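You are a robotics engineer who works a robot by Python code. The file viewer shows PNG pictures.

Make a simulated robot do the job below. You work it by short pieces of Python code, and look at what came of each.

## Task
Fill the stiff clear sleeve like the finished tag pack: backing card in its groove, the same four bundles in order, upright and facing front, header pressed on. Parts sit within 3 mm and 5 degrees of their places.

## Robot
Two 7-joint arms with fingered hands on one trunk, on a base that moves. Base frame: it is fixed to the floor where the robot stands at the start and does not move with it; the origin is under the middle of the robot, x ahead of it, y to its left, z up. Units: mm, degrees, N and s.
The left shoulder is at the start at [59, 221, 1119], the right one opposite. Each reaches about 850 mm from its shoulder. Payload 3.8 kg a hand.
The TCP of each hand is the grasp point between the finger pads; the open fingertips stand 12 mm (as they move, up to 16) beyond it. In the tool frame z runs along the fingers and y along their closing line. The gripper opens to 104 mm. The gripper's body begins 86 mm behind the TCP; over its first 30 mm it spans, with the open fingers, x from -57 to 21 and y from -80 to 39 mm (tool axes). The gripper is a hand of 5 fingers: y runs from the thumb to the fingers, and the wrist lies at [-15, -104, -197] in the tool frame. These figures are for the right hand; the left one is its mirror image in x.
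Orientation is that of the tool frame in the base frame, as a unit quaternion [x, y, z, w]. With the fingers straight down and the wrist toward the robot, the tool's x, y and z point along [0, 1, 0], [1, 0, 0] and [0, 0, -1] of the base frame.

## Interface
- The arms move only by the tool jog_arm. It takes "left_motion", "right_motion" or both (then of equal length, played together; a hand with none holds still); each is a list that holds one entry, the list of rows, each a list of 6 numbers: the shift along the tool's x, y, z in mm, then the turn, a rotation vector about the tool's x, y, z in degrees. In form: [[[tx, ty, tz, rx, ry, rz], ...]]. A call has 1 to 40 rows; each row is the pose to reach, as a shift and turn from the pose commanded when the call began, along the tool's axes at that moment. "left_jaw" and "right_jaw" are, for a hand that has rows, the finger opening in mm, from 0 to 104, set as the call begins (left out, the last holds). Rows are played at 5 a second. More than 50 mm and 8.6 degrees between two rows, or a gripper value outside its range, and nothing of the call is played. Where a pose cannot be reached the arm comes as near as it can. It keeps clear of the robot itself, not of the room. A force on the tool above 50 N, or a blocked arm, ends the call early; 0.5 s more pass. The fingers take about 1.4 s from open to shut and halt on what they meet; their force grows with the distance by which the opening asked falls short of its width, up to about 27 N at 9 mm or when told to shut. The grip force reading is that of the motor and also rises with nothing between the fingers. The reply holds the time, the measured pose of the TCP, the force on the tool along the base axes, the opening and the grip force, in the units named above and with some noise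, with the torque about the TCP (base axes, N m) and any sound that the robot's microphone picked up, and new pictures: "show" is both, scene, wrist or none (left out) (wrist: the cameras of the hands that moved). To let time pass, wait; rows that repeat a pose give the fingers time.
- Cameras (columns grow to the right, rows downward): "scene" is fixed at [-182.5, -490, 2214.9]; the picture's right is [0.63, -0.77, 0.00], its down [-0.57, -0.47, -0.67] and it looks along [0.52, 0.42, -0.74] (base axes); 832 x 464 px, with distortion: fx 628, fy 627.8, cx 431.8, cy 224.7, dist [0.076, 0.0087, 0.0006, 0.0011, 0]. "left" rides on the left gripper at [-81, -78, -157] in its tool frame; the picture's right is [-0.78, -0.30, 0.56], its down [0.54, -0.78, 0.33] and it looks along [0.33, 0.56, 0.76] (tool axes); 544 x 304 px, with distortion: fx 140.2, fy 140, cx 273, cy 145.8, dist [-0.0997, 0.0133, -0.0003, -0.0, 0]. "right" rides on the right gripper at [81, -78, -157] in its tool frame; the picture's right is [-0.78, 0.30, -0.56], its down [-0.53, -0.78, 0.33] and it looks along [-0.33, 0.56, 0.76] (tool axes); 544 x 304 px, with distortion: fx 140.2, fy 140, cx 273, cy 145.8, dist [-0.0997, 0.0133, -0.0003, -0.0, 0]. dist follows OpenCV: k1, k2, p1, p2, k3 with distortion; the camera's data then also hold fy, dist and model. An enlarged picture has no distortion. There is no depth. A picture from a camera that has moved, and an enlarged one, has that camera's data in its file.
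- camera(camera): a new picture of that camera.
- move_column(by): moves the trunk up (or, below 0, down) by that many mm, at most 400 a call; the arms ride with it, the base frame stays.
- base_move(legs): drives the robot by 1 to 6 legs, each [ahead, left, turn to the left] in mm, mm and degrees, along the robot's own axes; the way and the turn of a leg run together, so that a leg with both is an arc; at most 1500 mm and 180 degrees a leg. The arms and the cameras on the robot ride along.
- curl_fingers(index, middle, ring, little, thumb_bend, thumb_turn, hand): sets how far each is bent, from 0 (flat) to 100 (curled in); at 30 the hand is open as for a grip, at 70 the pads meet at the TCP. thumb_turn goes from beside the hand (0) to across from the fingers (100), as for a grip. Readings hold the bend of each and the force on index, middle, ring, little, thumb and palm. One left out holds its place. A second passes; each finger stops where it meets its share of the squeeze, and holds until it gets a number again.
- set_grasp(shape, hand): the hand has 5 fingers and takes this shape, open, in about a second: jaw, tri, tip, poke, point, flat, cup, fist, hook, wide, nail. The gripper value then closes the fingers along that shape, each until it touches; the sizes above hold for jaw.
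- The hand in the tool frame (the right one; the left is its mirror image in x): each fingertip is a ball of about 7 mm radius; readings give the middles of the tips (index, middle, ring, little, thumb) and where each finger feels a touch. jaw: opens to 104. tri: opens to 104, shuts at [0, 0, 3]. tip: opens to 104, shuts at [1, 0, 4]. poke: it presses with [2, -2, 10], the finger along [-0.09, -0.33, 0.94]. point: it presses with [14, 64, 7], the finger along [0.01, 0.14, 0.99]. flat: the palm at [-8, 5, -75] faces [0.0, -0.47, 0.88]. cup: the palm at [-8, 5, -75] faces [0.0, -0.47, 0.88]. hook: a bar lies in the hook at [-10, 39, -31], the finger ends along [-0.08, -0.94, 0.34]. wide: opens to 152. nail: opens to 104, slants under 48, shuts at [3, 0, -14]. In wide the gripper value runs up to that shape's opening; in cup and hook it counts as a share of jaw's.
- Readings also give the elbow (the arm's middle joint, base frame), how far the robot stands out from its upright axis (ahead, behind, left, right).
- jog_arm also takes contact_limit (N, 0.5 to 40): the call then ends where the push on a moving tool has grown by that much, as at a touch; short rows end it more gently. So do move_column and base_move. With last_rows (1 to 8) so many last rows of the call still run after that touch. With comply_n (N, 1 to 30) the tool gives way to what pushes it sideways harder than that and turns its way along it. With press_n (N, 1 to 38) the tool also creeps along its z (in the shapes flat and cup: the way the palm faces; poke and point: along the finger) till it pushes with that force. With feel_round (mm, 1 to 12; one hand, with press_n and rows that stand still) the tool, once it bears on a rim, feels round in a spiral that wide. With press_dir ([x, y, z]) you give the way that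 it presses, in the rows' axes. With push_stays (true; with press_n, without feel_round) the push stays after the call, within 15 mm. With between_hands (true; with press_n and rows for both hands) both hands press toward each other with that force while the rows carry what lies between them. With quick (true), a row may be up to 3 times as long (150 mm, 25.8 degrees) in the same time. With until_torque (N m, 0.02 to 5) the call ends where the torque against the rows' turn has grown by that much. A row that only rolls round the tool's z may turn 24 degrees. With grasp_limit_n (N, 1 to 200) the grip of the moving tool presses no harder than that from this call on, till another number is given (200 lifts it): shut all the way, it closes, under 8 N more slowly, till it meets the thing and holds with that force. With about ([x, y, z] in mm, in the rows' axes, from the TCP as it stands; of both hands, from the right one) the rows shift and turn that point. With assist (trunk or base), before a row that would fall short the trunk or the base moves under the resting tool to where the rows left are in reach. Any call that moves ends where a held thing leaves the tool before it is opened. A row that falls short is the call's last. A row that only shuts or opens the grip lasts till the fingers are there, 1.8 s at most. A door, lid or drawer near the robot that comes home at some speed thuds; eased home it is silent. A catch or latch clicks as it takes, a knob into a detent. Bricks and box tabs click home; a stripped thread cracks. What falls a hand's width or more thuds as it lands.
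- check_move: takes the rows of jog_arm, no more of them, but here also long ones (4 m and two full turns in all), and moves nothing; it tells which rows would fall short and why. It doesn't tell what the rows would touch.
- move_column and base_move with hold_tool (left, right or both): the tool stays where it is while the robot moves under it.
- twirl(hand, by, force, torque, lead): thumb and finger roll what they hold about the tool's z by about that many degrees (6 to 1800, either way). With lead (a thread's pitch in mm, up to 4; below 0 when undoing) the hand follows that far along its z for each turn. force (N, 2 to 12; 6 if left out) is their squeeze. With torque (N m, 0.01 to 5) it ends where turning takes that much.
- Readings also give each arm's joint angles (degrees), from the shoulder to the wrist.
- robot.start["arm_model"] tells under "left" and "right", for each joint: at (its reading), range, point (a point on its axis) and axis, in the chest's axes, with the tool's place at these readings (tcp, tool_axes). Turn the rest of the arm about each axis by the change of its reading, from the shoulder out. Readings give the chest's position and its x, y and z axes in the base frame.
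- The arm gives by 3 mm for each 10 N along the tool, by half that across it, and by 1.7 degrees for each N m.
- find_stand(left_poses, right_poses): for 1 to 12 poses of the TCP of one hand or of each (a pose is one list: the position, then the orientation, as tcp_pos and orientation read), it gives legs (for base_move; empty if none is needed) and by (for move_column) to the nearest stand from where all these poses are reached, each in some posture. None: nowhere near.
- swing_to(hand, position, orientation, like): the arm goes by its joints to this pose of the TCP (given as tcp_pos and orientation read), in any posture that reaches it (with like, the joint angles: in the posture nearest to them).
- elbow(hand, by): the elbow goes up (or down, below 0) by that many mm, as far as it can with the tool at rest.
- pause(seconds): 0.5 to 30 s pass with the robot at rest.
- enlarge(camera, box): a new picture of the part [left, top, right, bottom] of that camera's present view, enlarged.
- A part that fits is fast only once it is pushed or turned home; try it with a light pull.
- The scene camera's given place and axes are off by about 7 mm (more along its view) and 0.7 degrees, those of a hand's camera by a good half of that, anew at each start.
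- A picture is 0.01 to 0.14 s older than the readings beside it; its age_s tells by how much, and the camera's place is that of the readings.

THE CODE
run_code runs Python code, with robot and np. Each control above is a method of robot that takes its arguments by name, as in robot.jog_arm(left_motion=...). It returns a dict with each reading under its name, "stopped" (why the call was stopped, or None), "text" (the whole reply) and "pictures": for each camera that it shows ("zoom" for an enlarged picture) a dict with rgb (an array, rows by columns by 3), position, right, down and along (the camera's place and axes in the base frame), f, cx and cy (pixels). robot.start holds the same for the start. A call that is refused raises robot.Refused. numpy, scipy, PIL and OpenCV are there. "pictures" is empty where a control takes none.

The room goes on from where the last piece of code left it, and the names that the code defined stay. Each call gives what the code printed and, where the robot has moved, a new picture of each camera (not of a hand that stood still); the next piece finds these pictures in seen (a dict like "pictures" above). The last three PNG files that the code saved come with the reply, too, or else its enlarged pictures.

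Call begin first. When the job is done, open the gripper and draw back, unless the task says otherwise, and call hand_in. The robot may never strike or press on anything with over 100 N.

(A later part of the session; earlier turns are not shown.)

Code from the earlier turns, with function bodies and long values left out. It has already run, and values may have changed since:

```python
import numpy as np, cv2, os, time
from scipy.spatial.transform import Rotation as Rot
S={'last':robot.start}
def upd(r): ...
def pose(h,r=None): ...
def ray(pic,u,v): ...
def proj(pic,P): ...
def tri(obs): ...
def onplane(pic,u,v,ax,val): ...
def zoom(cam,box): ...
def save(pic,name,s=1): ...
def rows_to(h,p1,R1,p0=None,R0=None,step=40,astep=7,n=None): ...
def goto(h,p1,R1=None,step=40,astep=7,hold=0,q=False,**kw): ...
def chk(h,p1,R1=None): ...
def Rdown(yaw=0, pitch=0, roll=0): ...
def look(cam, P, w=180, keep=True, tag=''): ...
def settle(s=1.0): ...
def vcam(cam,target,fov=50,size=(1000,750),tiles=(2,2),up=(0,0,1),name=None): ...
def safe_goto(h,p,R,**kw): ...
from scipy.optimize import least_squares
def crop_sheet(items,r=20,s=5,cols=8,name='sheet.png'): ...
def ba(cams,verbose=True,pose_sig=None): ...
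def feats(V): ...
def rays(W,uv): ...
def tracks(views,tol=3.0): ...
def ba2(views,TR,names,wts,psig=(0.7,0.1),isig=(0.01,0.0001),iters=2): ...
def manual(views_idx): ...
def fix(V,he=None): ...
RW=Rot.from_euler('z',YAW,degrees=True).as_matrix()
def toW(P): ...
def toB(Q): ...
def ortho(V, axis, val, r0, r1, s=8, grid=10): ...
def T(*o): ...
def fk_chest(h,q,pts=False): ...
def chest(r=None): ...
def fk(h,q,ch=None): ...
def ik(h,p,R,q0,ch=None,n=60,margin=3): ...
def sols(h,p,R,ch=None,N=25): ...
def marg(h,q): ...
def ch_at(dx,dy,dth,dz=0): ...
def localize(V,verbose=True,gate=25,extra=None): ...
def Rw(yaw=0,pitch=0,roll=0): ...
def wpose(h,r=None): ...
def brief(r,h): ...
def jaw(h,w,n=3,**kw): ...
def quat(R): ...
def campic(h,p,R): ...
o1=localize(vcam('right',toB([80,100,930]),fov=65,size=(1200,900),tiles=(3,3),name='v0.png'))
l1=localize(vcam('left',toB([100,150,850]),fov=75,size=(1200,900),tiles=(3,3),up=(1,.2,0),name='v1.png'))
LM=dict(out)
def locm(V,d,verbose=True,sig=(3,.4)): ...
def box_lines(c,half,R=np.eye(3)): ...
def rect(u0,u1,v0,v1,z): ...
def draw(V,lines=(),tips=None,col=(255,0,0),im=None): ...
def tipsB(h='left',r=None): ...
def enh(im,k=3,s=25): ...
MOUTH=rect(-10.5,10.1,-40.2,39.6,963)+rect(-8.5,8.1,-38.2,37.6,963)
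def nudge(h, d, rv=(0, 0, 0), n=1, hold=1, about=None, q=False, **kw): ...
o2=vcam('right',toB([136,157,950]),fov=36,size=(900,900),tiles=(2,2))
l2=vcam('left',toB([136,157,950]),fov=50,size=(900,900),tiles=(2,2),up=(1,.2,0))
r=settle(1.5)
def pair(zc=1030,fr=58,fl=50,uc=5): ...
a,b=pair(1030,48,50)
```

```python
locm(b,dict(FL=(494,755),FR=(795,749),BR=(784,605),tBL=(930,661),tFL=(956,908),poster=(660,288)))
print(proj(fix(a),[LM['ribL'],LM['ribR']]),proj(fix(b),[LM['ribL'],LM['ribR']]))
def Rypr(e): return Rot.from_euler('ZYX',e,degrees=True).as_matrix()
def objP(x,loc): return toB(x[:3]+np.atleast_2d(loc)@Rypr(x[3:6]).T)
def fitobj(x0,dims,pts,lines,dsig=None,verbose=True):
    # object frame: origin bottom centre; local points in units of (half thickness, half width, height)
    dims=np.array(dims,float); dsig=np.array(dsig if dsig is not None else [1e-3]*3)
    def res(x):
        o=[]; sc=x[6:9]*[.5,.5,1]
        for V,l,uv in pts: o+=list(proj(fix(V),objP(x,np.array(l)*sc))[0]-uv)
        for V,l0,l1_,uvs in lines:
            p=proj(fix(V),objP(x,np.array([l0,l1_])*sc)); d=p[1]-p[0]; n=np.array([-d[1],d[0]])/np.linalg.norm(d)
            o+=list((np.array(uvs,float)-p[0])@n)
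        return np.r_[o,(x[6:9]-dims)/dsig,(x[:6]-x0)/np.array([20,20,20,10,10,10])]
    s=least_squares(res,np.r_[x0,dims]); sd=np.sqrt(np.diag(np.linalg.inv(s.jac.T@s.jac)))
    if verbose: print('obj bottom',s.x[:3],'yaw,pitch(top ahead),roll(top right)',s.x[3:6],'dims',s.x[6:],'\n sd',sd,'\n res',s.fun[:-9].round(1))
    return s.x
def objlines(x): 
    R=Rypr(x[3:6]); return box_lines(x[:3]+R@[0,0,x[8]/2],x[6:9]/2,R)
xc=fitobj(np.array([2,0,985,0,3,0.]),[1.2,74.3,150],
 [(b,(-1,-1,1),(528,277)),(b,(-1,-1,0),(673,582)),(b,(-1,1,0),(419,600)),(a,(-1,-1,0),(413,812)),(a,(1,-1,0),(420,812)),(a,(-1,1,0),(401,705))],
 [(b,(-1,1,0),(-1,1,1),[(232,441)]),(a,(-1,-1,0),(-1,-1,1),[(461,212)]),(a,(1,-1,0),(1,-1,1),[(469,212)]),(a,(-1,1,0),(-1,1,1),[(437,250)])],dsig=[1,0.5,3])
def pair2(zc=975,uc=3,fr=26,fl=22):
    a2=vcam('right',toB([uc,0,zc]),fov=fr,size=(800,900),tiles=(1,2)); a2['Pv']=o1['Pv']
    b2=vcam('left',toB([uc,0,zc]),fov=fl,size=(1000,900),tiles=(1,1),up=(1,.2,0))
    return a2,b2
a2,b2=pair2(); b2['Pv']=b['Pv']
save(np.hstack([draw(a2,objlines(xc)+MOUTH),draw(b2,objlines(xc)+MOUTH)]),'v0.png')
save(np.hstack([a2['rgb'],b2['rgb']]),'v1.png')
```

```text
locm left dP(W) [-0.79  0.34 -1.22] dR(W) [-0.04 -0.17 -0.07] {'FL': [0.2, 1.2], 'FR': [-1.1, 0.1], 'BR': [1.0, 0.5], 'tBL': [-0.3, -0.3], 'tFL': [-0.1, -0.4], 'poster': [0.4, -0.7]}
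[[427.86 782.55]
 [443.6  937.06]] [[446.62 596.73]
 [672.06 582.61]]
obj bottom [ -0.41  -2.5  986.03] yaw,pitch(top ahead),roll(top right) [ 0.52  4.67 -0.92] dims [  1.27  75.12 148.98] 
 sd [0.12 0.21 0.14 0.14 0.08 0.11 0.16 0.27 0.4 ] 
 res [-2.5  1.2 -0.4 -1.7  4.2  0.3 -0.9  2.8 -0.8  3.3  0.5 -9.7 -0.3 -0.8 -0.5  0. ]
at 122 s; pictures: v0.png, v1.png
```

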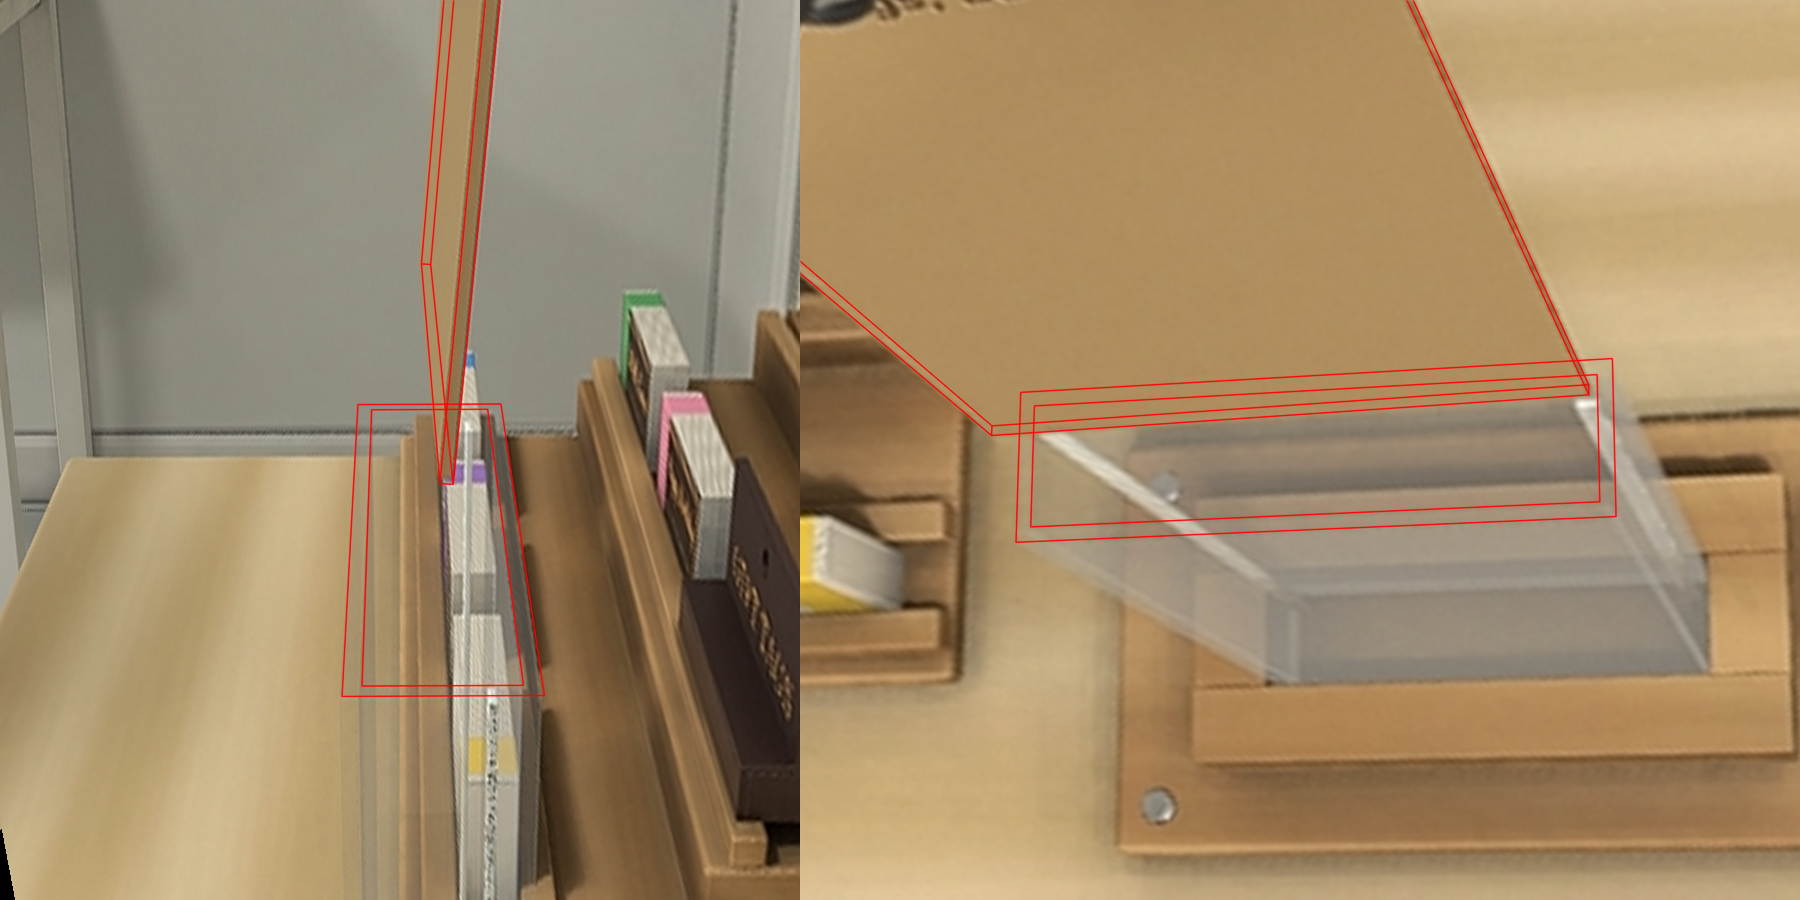

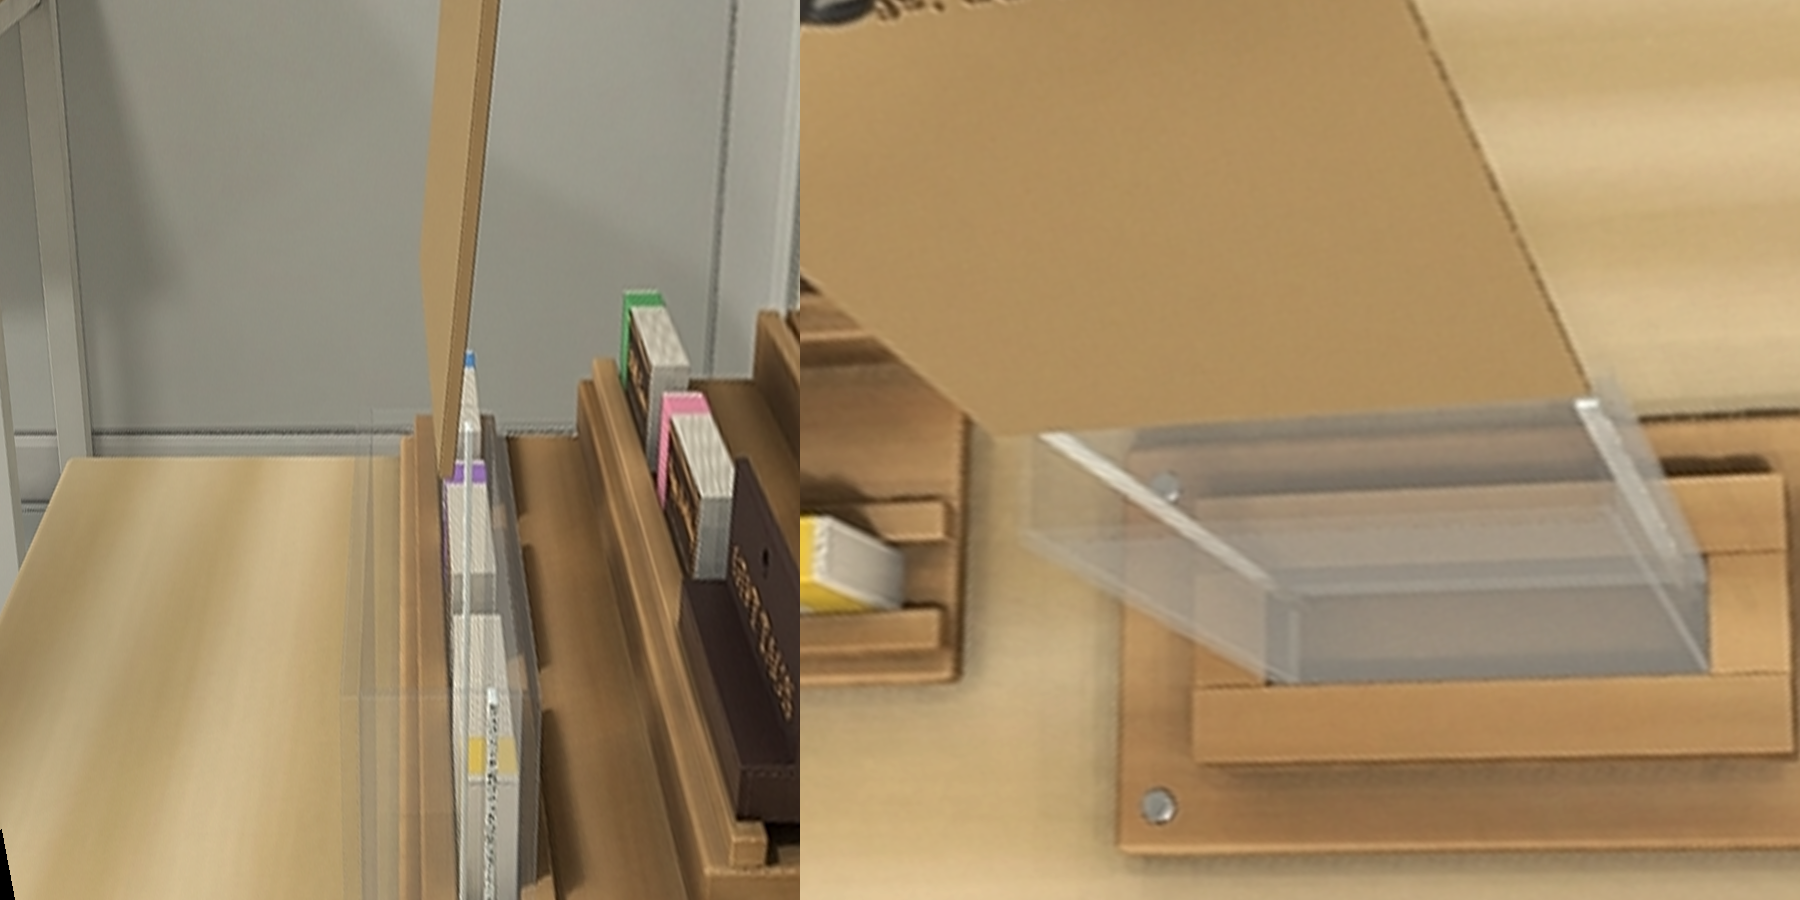

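```python
def move_obj(x,xd,h='left',step=4,astep=1.5,**kw):
    dR=Rypr(xd[3:6])@Rypr(x[3:6]).T; rv=Rot.from_matrix(dR).as_rotvec(degrees=True); d=np.array(xd[:3])-x[:3]
    tq=toW(pose(h)[0]); n=int(max(1,np.ceil(np.linalg.norm(d)/step),np.ceil(np.linalg.norm(rv)/astep)))
    return nudge(h,d,rv,n=n,about=x[:3]-tq,**kw)
def carry(x,r0,r1=None,h='left'):
    # predicted object pose after the hand went from reading r0 to r1
    p0,R0=pose(h,r0); p1,R1=pose(h,r1); dR=R1@R0.T
    P=toW(p1+dR@(toB(x[:3])-p0)); e=Rot.from_matrix(RW.T@dR@RW@Rypr(x[3:6])).as_euler('ZYX',degrees=True)
    return np.r_[P,e,x[6:]]
def edge_pts(V,P0,P1,t0=0.05,t1=0.95,k=6,seg=6,minlen=12,thr=1.5):
    W=fix(V); im=V.setdefault('f32',cv2.GaussianBlur(V['rgb'].astype(np.float32),(0,0),0.7)); H,Wd=im.shape[:2]
    out=[]; ts=np.linspace(t0,t1,seg+1)
    for a_,b_ in zip(ts[:-1],ts[1:]):
        p=proj(W,[P0+(P1-P0)*a_,P0+(P1-P0)*b_]); d=p[1]-p[0]; Ln=np.linalg.norm(d)
        if Ln<3 or p.min()<k+3 or p[:,0].max()>Wd-k-3 or p[:,1].max()>H-k-3: continue
        n=np.array([-d[1],d[0]])/Ln; s=np.arange(-k-1,k+1.01,0.25); tt=np.linspace(0,1,max(4,int(Ln)))
        G=(p[0]+tt[:,None,None]*d+s[None,:,None]*n).astype(np.float32)
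        pr=cv2.remap(im,G[...,0],G[...,1],cv2.INTER_LINEAR)
        if pr.max(2).min()<1: continue
        pr=pr.mean(0); g=np.linalg.norm(pr[8:]-pr[:-8],axis=1)/2; sc=s[4:-4]
        j=np.argmax(g*np.exp(-0.5*(sc/k)**2))
        if g[j]<thr or j==0 or j==len(g)-1: continue
        lo,hi=max(0,j-6),min(len(g),j+7); w=np.clip(g[lo:hi]-0.6*g[j],0,None)
        out.append(p.mean(0)+n*(w@sc[lo:hi])/w.sum())
    return out
def autofit(x,edges,ks=(10,5,3),dsig=None,pts=(),verbose=True):
    for i,k in enumerate(ks):
        lines=[]
        for V,l0,l1_,t0,t1 in edges:
            P=objP(x,np.array([l0,l1_])*x[6:9]*[.5,.5,1]); e=edge_pts(V,P[0],P[1],t0,t1,k=k)
            if e: lines.append((V,l0,l1_,e))
        x=fitobj(x[:6],x[6:9],list(pts),lines,dsig=dsig,verbose=verbose and i==len(ks)-1)
    return x
LM['oFL']=toB([-10.5,39.6,963]); LM['oFR']=toB([-10.5,-40.2,963]); LM['oBR']=toB([10.1,-40.2,963]); LM['oBL']=toB([10.1,39.6,963])
def to_view(V0,uv,V1):
    o,d=ray(V0,*uv); return proj(V1,o+100*d)[0]
locm(b,dict(FL=(494,755),FR=(795,749),BR=(784,605),tBL=(930,661),tFL=(956,908),poster=(660,288),ribR=to_view(b2,(786,404),b),oFL=to_view(b2,(222,540),b)),sig=(3,.6)); b2['Pv']=b['Pv']
CE=lambda a,b,b2=None:[(a,(1,-1,0),(1,-1,1),0.1,0.6),(a,(-1,1,0),(-1,1,1),0.05,0.6),(a,(-1,-1,0),(-1,1,0),0.3,0.95),(b,(-1,-1,0),(-1,1,0),0.1,0.9),(b,(-1,1,0),(-1,1,1),0.05,0.5),(b,(1,-1,0),(1,-1,1),0.05,0.95),(b,(1,-1,1),(1,1,1),0.05,0.4)]
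xc[6:9]=[1.25,74.3,149]
xc=autofit(xc,CE(a,b),pts=[(a2,(-1,-1,0),(442,478)),(a2,(1,-1,0),(454,478))],dsig=[.1,.5,2])
```

```text
locm left dP(W) [-0.55  0.54 -0.43] dR(W) [-0.07 -0.13 -0.05] {'FL': [0.6, 1.0], 'FR': [-1.1, 0.1], 'BR': [1.2, 0.6], 'tBL': [-0.4, -0.1], 'tFL': [-0.4, -0.7], 'poster': [0.7, -0.4], 'ribR': [1.0, -1.2], 'oFL': [-1.7, 1.1]}
obj bottom [ -0.56  -2.83 986.57] yaw,pitch(top ahead),roll(top right) [ 0.93  4.72 -1.13] dims [  1.19  75.   149.27] 
 sd [0.06 0.18 0.08 0.09 0.08 0.14 0.08 0.22 0.27] 
 res [-0.7 -0.3 -0.3  0.5  0.1  0.  -0.  -0.1 -0.1 -0.2  0.2  0.2  0.2  0.1  0.1  0.1 -0.8 -0.5 -0.3 -0.   0.1  0.3 -1.4 -0.8 -0.4 -0.1  0.2  0.7  0.2  0.  -0.1
  0.2 -0.1 -0.3 -0.2 -0.1  0.1  0.1  0.2  0.  -0.6  2.7 -0.2 -0.6 -0.6 -0.7]
at 122 s; pictures: none, as the robot has not moved
```

```python
r0=S['last']; xd=np.r_[6.9,-0.3,969,0,0,0]
r=move_obj(xc,xd,contact_limit=3); r=settle(1.5); brief(r,'left')
xc=carry(xc,r0); print(xc)
def pairs(zc,fr=48,fl=50,z2=966,fr2=22,fl2=20):
    a,b=pair(zc,fr,fl); a['Pv']=o1['Pv']; a2,b2=pair2(z2,3,fr2,fl2); return a,b,a2,b2
prevPv=b['Pv']
a,b,a2,b2=pairs(1020); b['Pv']=prevPv; b2['Pv']=prevPv
print({n:proj(fix(b),LM[n])[0].round(0).tolist() for n in ('FL','FR','BR','tBL','tFL','poster')})
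save(b,'v0.png'); save(np.hstack([a2['rgb'],b2['rgb']]),'v1.png')
```

```text
left W [   5.89   -2.74 1111.6 ] ypr [-4.83  4.3   1.38] F [0.49 0.41 0.8 ] T [-0.02  0.    0.01] w 0.2 ff [4.1, 4.9, 0.0, 0.0, 8.9, 0.0] stop None t 123.8 
left W [   6.22   -2.6  1111.2 ] ypr [-4.83  4.3   1.38] F [-0.06  0.   -0.07] T [0.   0.01 0.  ] w 0.2 ff [4.2, 5.0, 0.0, 0.1, 9.0, 0.0] stop None t 125.3 
[  5.05  -1.91 969.2    0.26   0.54  -0.02   1.19  75.   149.27]
{'FL': [501.0, 793.0], 'FR': [817.0, 781.0], 'BR': [804.0, 630.0], 'tBL': [959.0, 684.0], 'tFL': [996.0, 949.0], 'poster': [669.0, 311.0]}
at 125 s; pictures: scene, left, v0.png, v1.png
```

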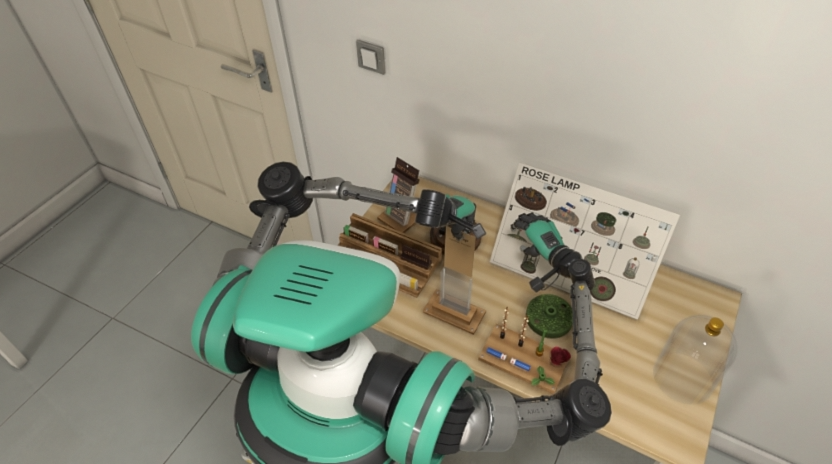

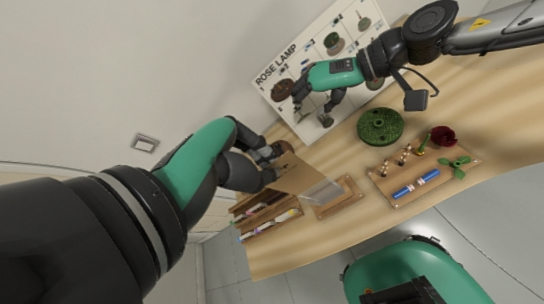

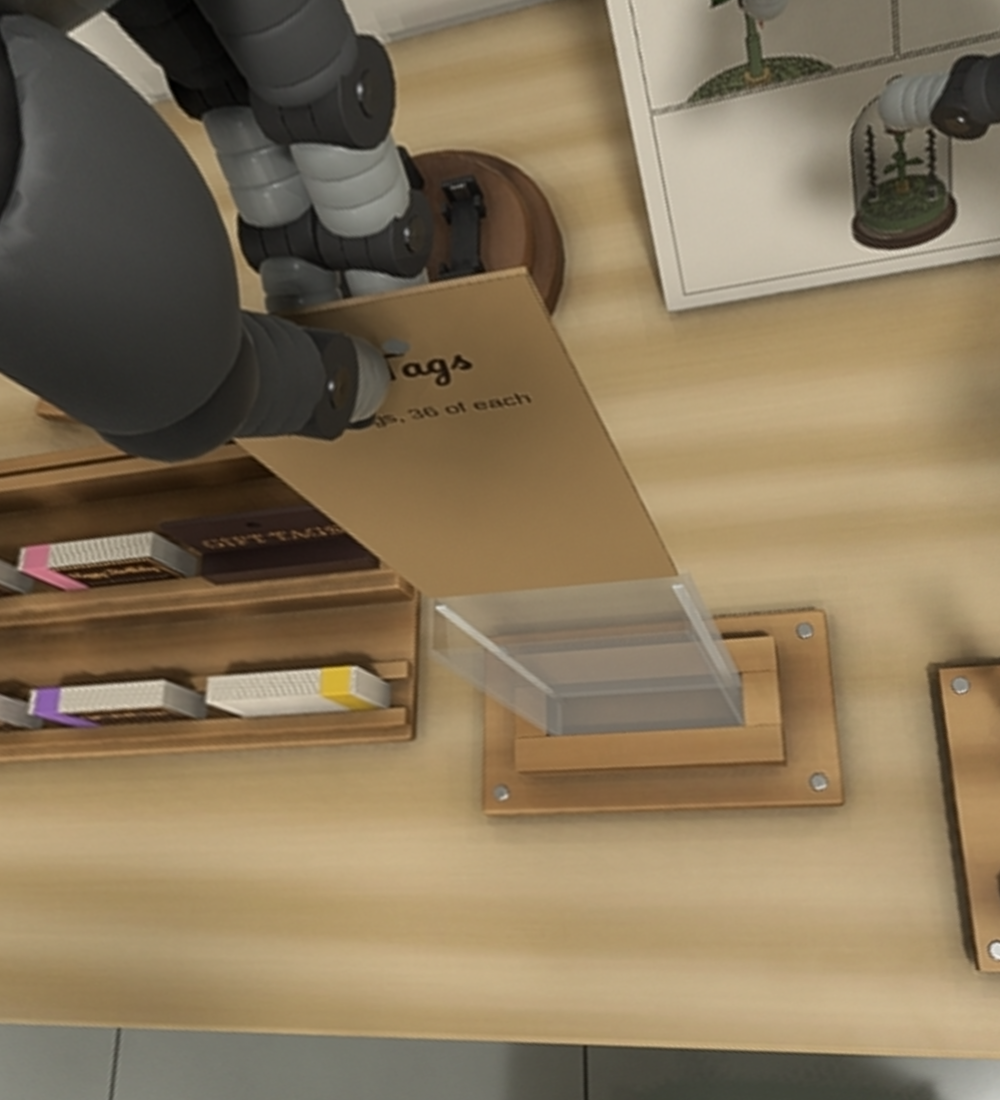

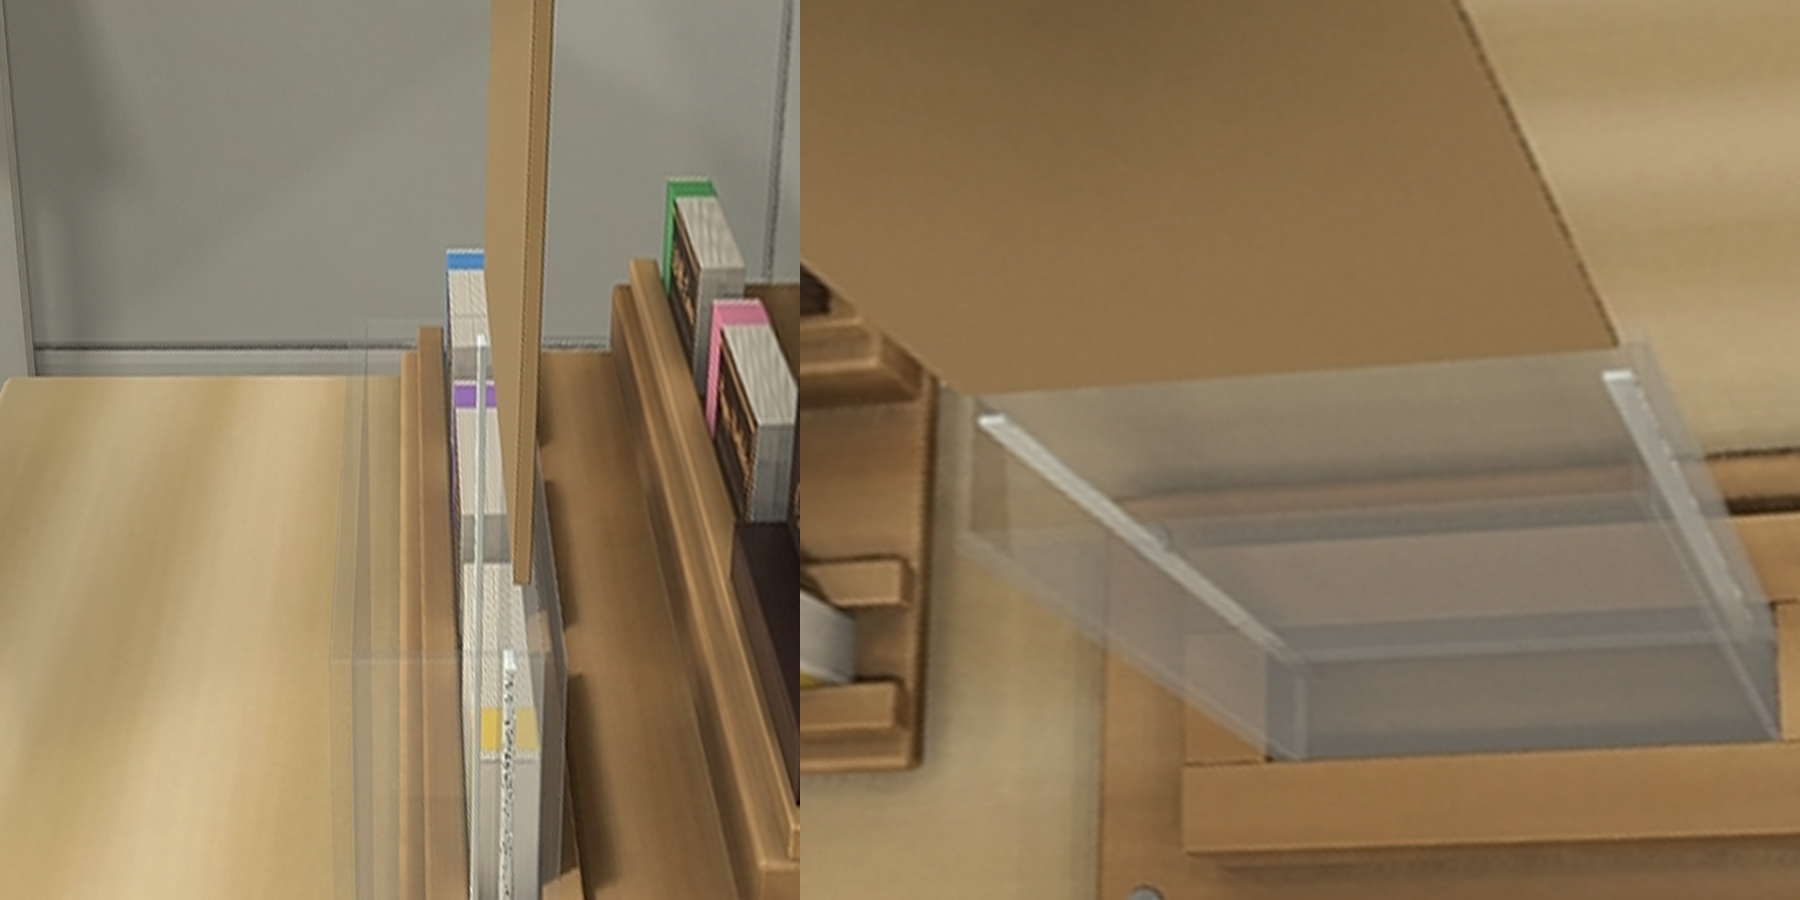

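```python
def blob(V,name,uv=None):
    W=fix(V); P=LM[name]; p=proj(W,P)[0] if uv is None else np.array(uv,float); s=W['f']/np.linalg.norm(P-W['position'])
    rib=name.startswith('rib'); R=int((3.2 if rib else 6.5)*s); x0,y0=int(p[0])-R,int(p[1])-R
    if x0<0 or y0<0 or x0+2*R>=V['rgb'].shape[1] or y0+2*R>=V['rgb'].shape[0]: return None
    c=cv2.GaussianBlur(V['rgb'][y0:y0+2*R+1,x0:x0+2*R+1].astype(np.float32),(0,0),0.8)
    if rib:
        g=c.min(2); m=g>g.max()-0.22*(g.max()-np.median(g))
        if g.max()-np.median(g)<40: return None
    else:
        g=c[...,2]/(c[...,0]+1); bg=np.median(g); m=g>(bg+0.97)/2
        if bg>0.8: return None
    n,lab,st,ce=cv2.connectedComponentsWithStats(m.astype(np.uint8))
    if n<2: return None
    j=1+np.argmax(st[1:,4])
    if not rib and not 0.4<st[j,4]/(np.pi*(3.1*s)**2)<1.5: return None
    return ce[j]+[x0,y0]
def autoloc(V,V2=None,names=('FL','FR','BR','tBL','tFL'),ribs=('ribL','ribR'),extra={},verbose=True):
    d={}
    for n in names:
        p=blob(V,n)
        if p is not None: d[n]=p
    for n in ribs:
        p=blob(V2 if V2 is not None else V,n)
        if p is not None: d[n]=to_view(V2,p,V) if V2 is not None else p
    d.update(extra); locm(V,d,verbose,sig=(2,.4))
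    if V2 is not None: V2['Pv']=V['Pv']
    return d
d=autoloc(b,b2,extra=dict(poster=(670,311))); print(blob(b2,'ribL'),blob(b2,'ribR'))
print('right cam ribs',proj(fix(a2),[LM['ribL'],LM['ribR']]))
xc=autofit(xc,CE(a,b),pts=[(a2,(-1,-1,0),(514,584)),(a2,(1,-1,0),(531,584))],dsig=[.1,.5,2])
save(np.hstack([draw(a2,objlines(xc)+MOUTH),draw(b2,objlines(xc)+MOUTH)]),'v0.png')
```

```text
locm left dP(W) [ 0.61 -0.63 -1.16] dR(W) [ 0.12 -0.05  0.04] {'FL': [0.2, 0.4], 'FR': [-0.8, -0.3], 'BR': [0.4, 0.1], 'tBL': [-0.0, 0.1], 'ribL': [0.2, -0.2], 'ribR': [0.1, 0.1], 'poster': [-0.2, -0.1]}
[190.55 420.37] [815.65 375.2 ]
right cam ribs [[482.69 339.22]
 [511.49 656.34]]
obj bottom [  6.06  -1.18 969.54] yaw,pitch(top ahead),roll(top right) [-0.15  0.64  0.09] dims [  1.32  74.75 149.77] 
 sd [0.06 0.19 0.09 0.09 0.08 0.14 0.07 0.22 0.29] 
 res [ 1.1 -0.4 -0.5 -0.3 -1.3  0.3  0.2  0.2  0.2  0.2 -0.3 -0.2 -0.2 -0.2 -0.2 -0.2 -0.6 -0.5 -0.4 -0.4 -0.3 -0.2  1.2  1.2  1.1  1.2  1.2  1.1 -0.1  0.3 -0.1
 -0.1  0.1  0.1 -0.4 -0.2 -0.1  0.1  0.2 -0.3  0.3  0.3  0.2 -0.4 -0.4]
at 125 s; pictures: v0.png
```

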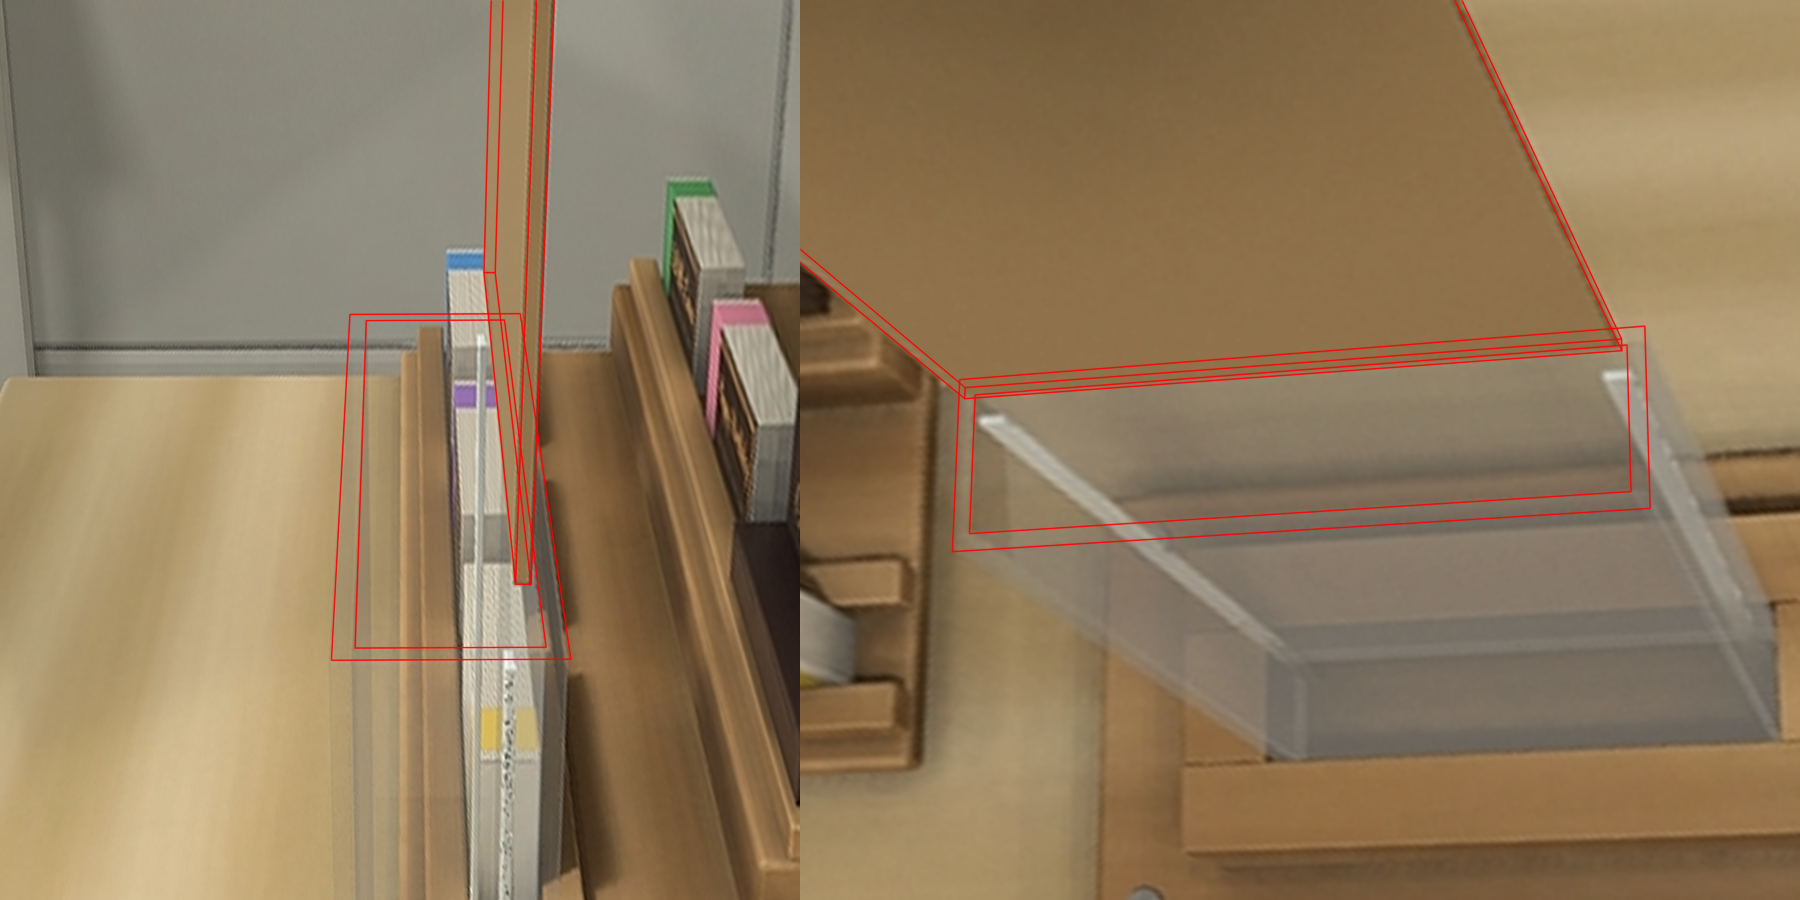

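```python
def remeasure(x,r0,E,zc=1020,dsig=[.05,.2,1],show=True,**kw):
    global a,b,a2,b2
    x=carry(x,r0); print('predicted',x[:6]); pv=b['Pv']
    a,b,a2,b2=pairs(zc,**kw); b['Pv']=pv; b2['Pv']=pv
    autoloc(b,b2,names=('FL','FR','BR','tBL'))
    x=autofit(x,E(a,b,a2,b2),dsig=dsig,ks=(6,4,3))
    if show:
        save(np.hstack([draw(a2,objlines(x)+MOUTH),draw(b2,objlines(x)+MOUTH)]),'v0.png'); save(np.hstack([a2['rgb'],b2['rgb']]),'v1.png')
    return x
CE2=lambda a,b,a2,b2:CE(a,b)+[(a2,(-1,-1,0),(1,-1,0),0.1,0.9)]
r0=S['last']; r=move_obj(xc,np.r_[6.8,-0.3,965,0,0.4,0],contact_limit=2,step=2); r=settle(1); brief(r,'left')
xc=remeasure(xc,r0,CE2)
```

```text
left W [   6.3    -0.17 1107.1 ] ypr [-4.75  4.95  1.34] F [0.31 0.04 0.6 ] T [ 0.01 -0.03  0.  ] w 0.2 ff [4.2, 4.7, 0.1, 0.0, 9.0, 0.0] stop None t 126.4 
left W [   6.22   -0.06 1107.6 ] ypr [-4.67  4.95  1.34] F [-0.1   0.08 -0.25] T [-0.03  0.07  0.  ] w 0.2 ff [4.2, 4.8, 0.0, 0.1, 9.0, 0.0] stop None t 127.4 
predicted [  7.65   1.13 965.95  -0.    -0.01  -0.01]
locm left dP(W) [0.83 0.88 0.34] dR(W) [ 0.1  -0.06 -0.  ] {'FL': [0.6, 0.6], 'FR': [-0.8, -0.5], 'BR': [0.5, 0.1], 'tBL': [-0.1, 0.0], 'ribL': [-0.5, -0.6], 'ribR': [0.2, 0.3]}
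obj bottom [  6.91   0.14 967.56] yaw,pitch(top ahead),roll(top right) [-0.13  0.38 -0.31] dims [  1.35  74.5  147.28] 
 sd [0.1  0.19 0.44 0.09 0.11 0.13 0.05 0.16 0.61] 
 res [-0.5  1.   0.6  0.2 -0.1 -0.4  0.7  0.5  0.3  0.  -0.2 -0.5 -0.8 -1.1 -0.6  0.3 -0.3 -0.2  0.   0.1  0.2  0.3  0.4  0.5  0.2  0.4  0.  -0.1 -0.  -0.1 -0.4
 -0.3 -0.1  0.2  0.2 -0.1  0.2  0.3  0.3 -0.2 -0.6 -0.1]
at 127 s; pictures: scene, left, v0.png, v1.png
```

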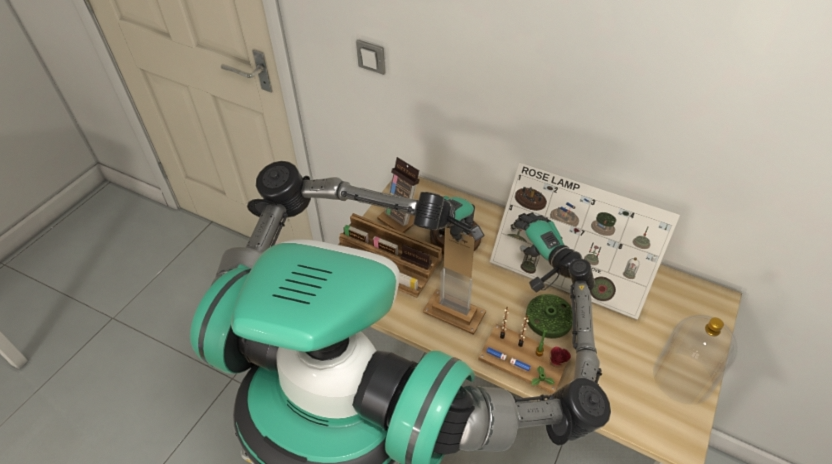

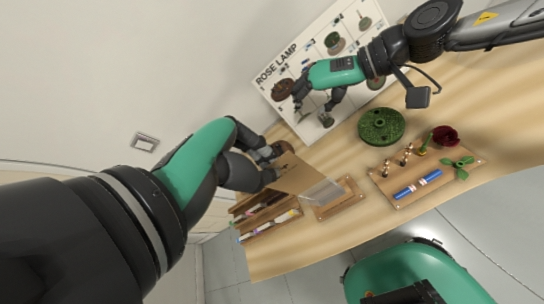

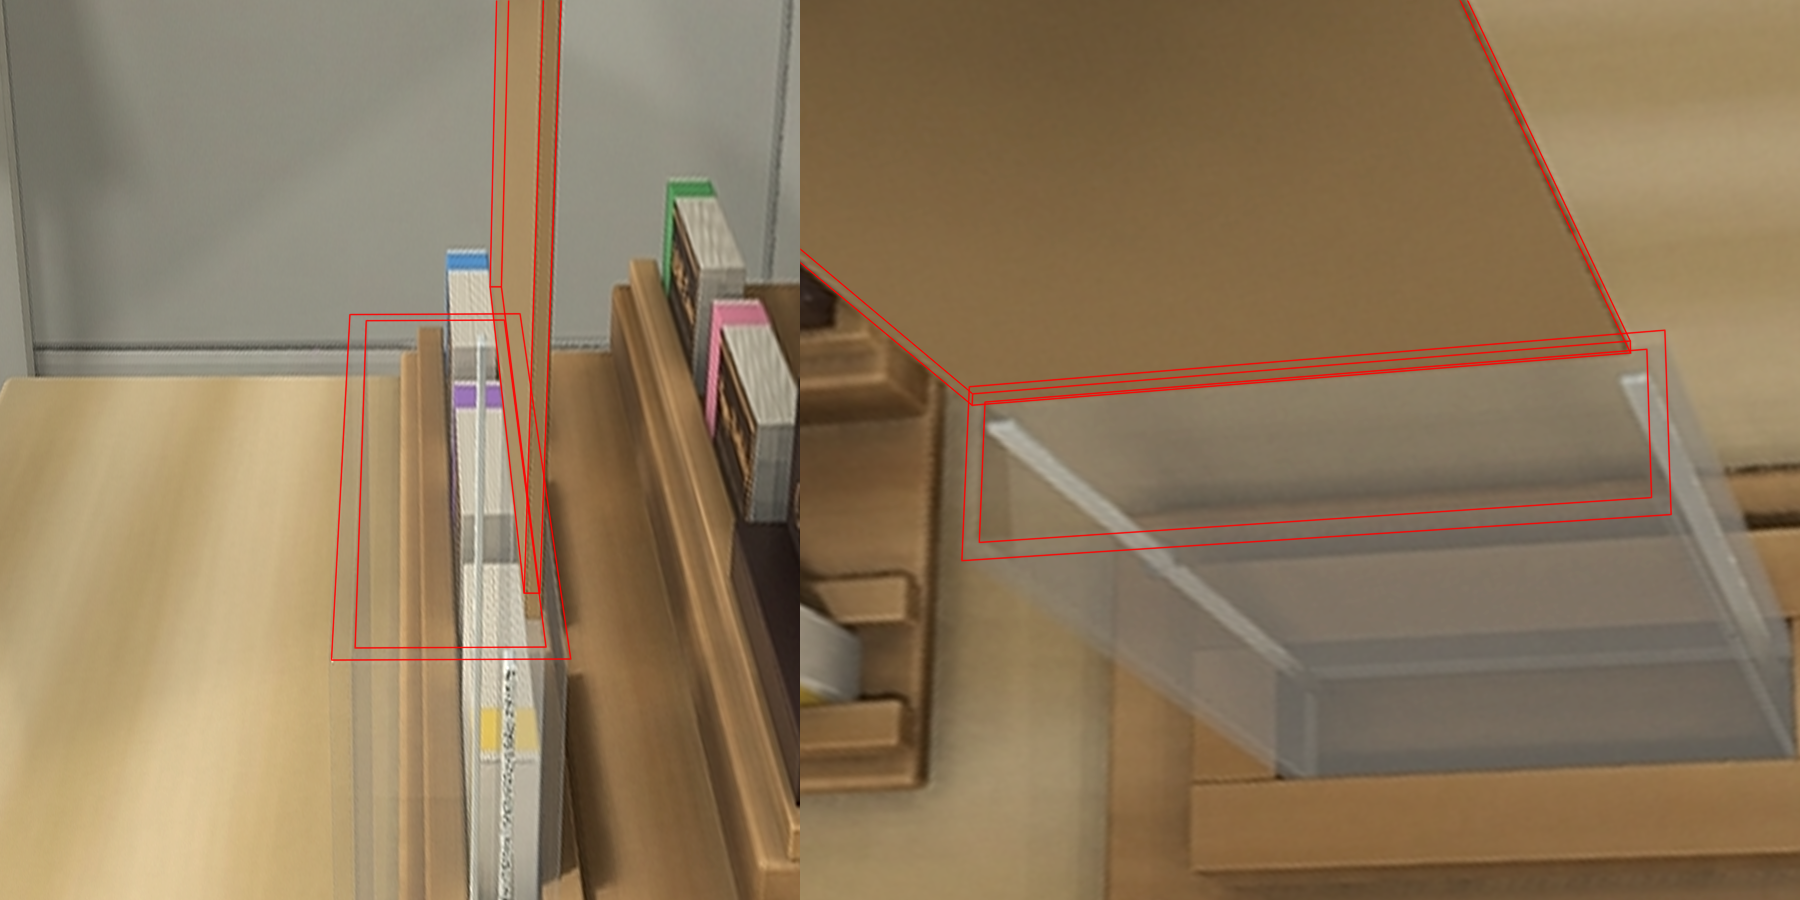

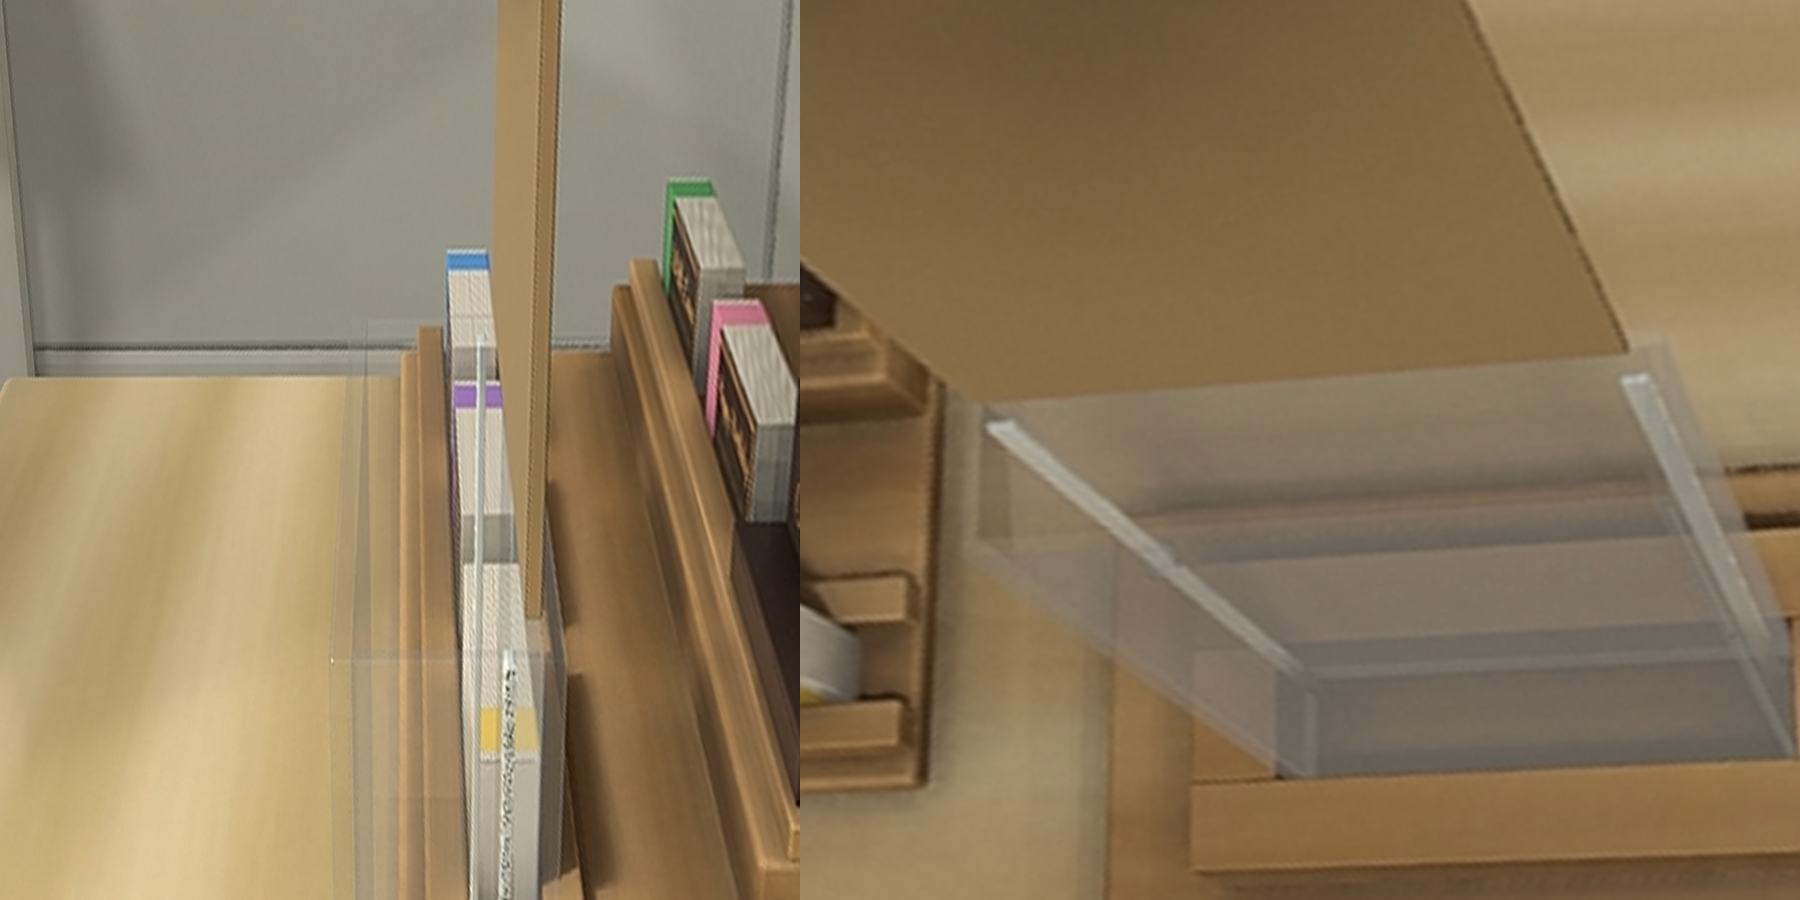

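```python
xc[6:9]=[1.3,74.6,149.7]
xc=autofit(xc,CE(a,b),pts=[(a2,(-1,-1,0),(525,618)),(a2,(1,-1,0),(541,618))],dsig=[.1,.3,1])
r0=S['last']
d=np.array([6.8,-0.3])-xc[:2]
r=nudge('left',[d[0],d[1],-0.5],hold=2); 
print(carry(xc,r0)[:6])
r=nudge('left',[0,0,-8],n=8,hold=0,contact_limit=2); r=settle(1); brief(r,'left')
print(carry(xc,r0)[:6])
pv=b['Pv']; a2,b2=pair2(962,3,22,20); b2['Pv']=pv; save(np.hstack([a2['rgb'],b2['rgb']]),'v1.png')
```

```text
obj bottom [  7.21   0.3  965.12] yaw,pitch(top ahead),roll(top right) [-0.19  0.1  -0.18] dims [  1.35  74.65 150.45] 
 sd [0.06 0.19 0.09 0.09 0.08 0.13 0.07 0.19 0.27] 
 res [ 0.9 -0.5  0.3 -0.5 -1.2  0.5  0.4  0.4  0.4  0.4 -0.3 -0.3 -0.3 -0.3 -0.3 -0.3 -0.5 -1.1 -1.1 -0.3 -1.7 -0.4  2.   2.   2.   2.   2.   2.  -0.1  0.2  0.
 -0.1  0.1  0.1 -0.5 -0.3 -0.2  0.1  0.  -0.4  0.1  0.1  0.  -0.3 -0.  -0.2]
left W [   6.44   -0.51 1105.5 ] ypr [-4.67  4.95  1.34] F [0.02 0.08 0.09] T [0.   0.   0.02] w 0.2 ff [4.2, 4.8, 0.1, 0.0, 9.0, 0.0] stop None t 128.1 
[  7.42  -0.15 963.02  -0.19   0.1   -0.18]
left W [   5.53   -1.45 1098.8 ] ypr [-4.75  4.87  1.43] F [-0.59 -0.39  1.  ] T [ 0.03 -0.04  0.04] w 0.2 ff [4.1, 5.8, 0.1, 0.1, 9.7, 0.1] stop stopped in row 8 (left hand): the force on the tool changed by as much as was asked; the commanded pose now lies on the row's line, as far along as the tool got t 130.7 
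left W [   6.24   -0.47 1099.7 ] ypr [-4.67  4.95  1.34] F [ 0.02 -0.82  1.95] T [ 0.05 -0.01 -0.02] w 0.2 ff [4.2, 5.6, 0.1, 0.0, 9.8, 0.1] stop None t 131.7 
[  7.23  -0.11 957.22  -0.19   0.1   -0.18]
at 132 s; pictures: scene, left, v1.png
```

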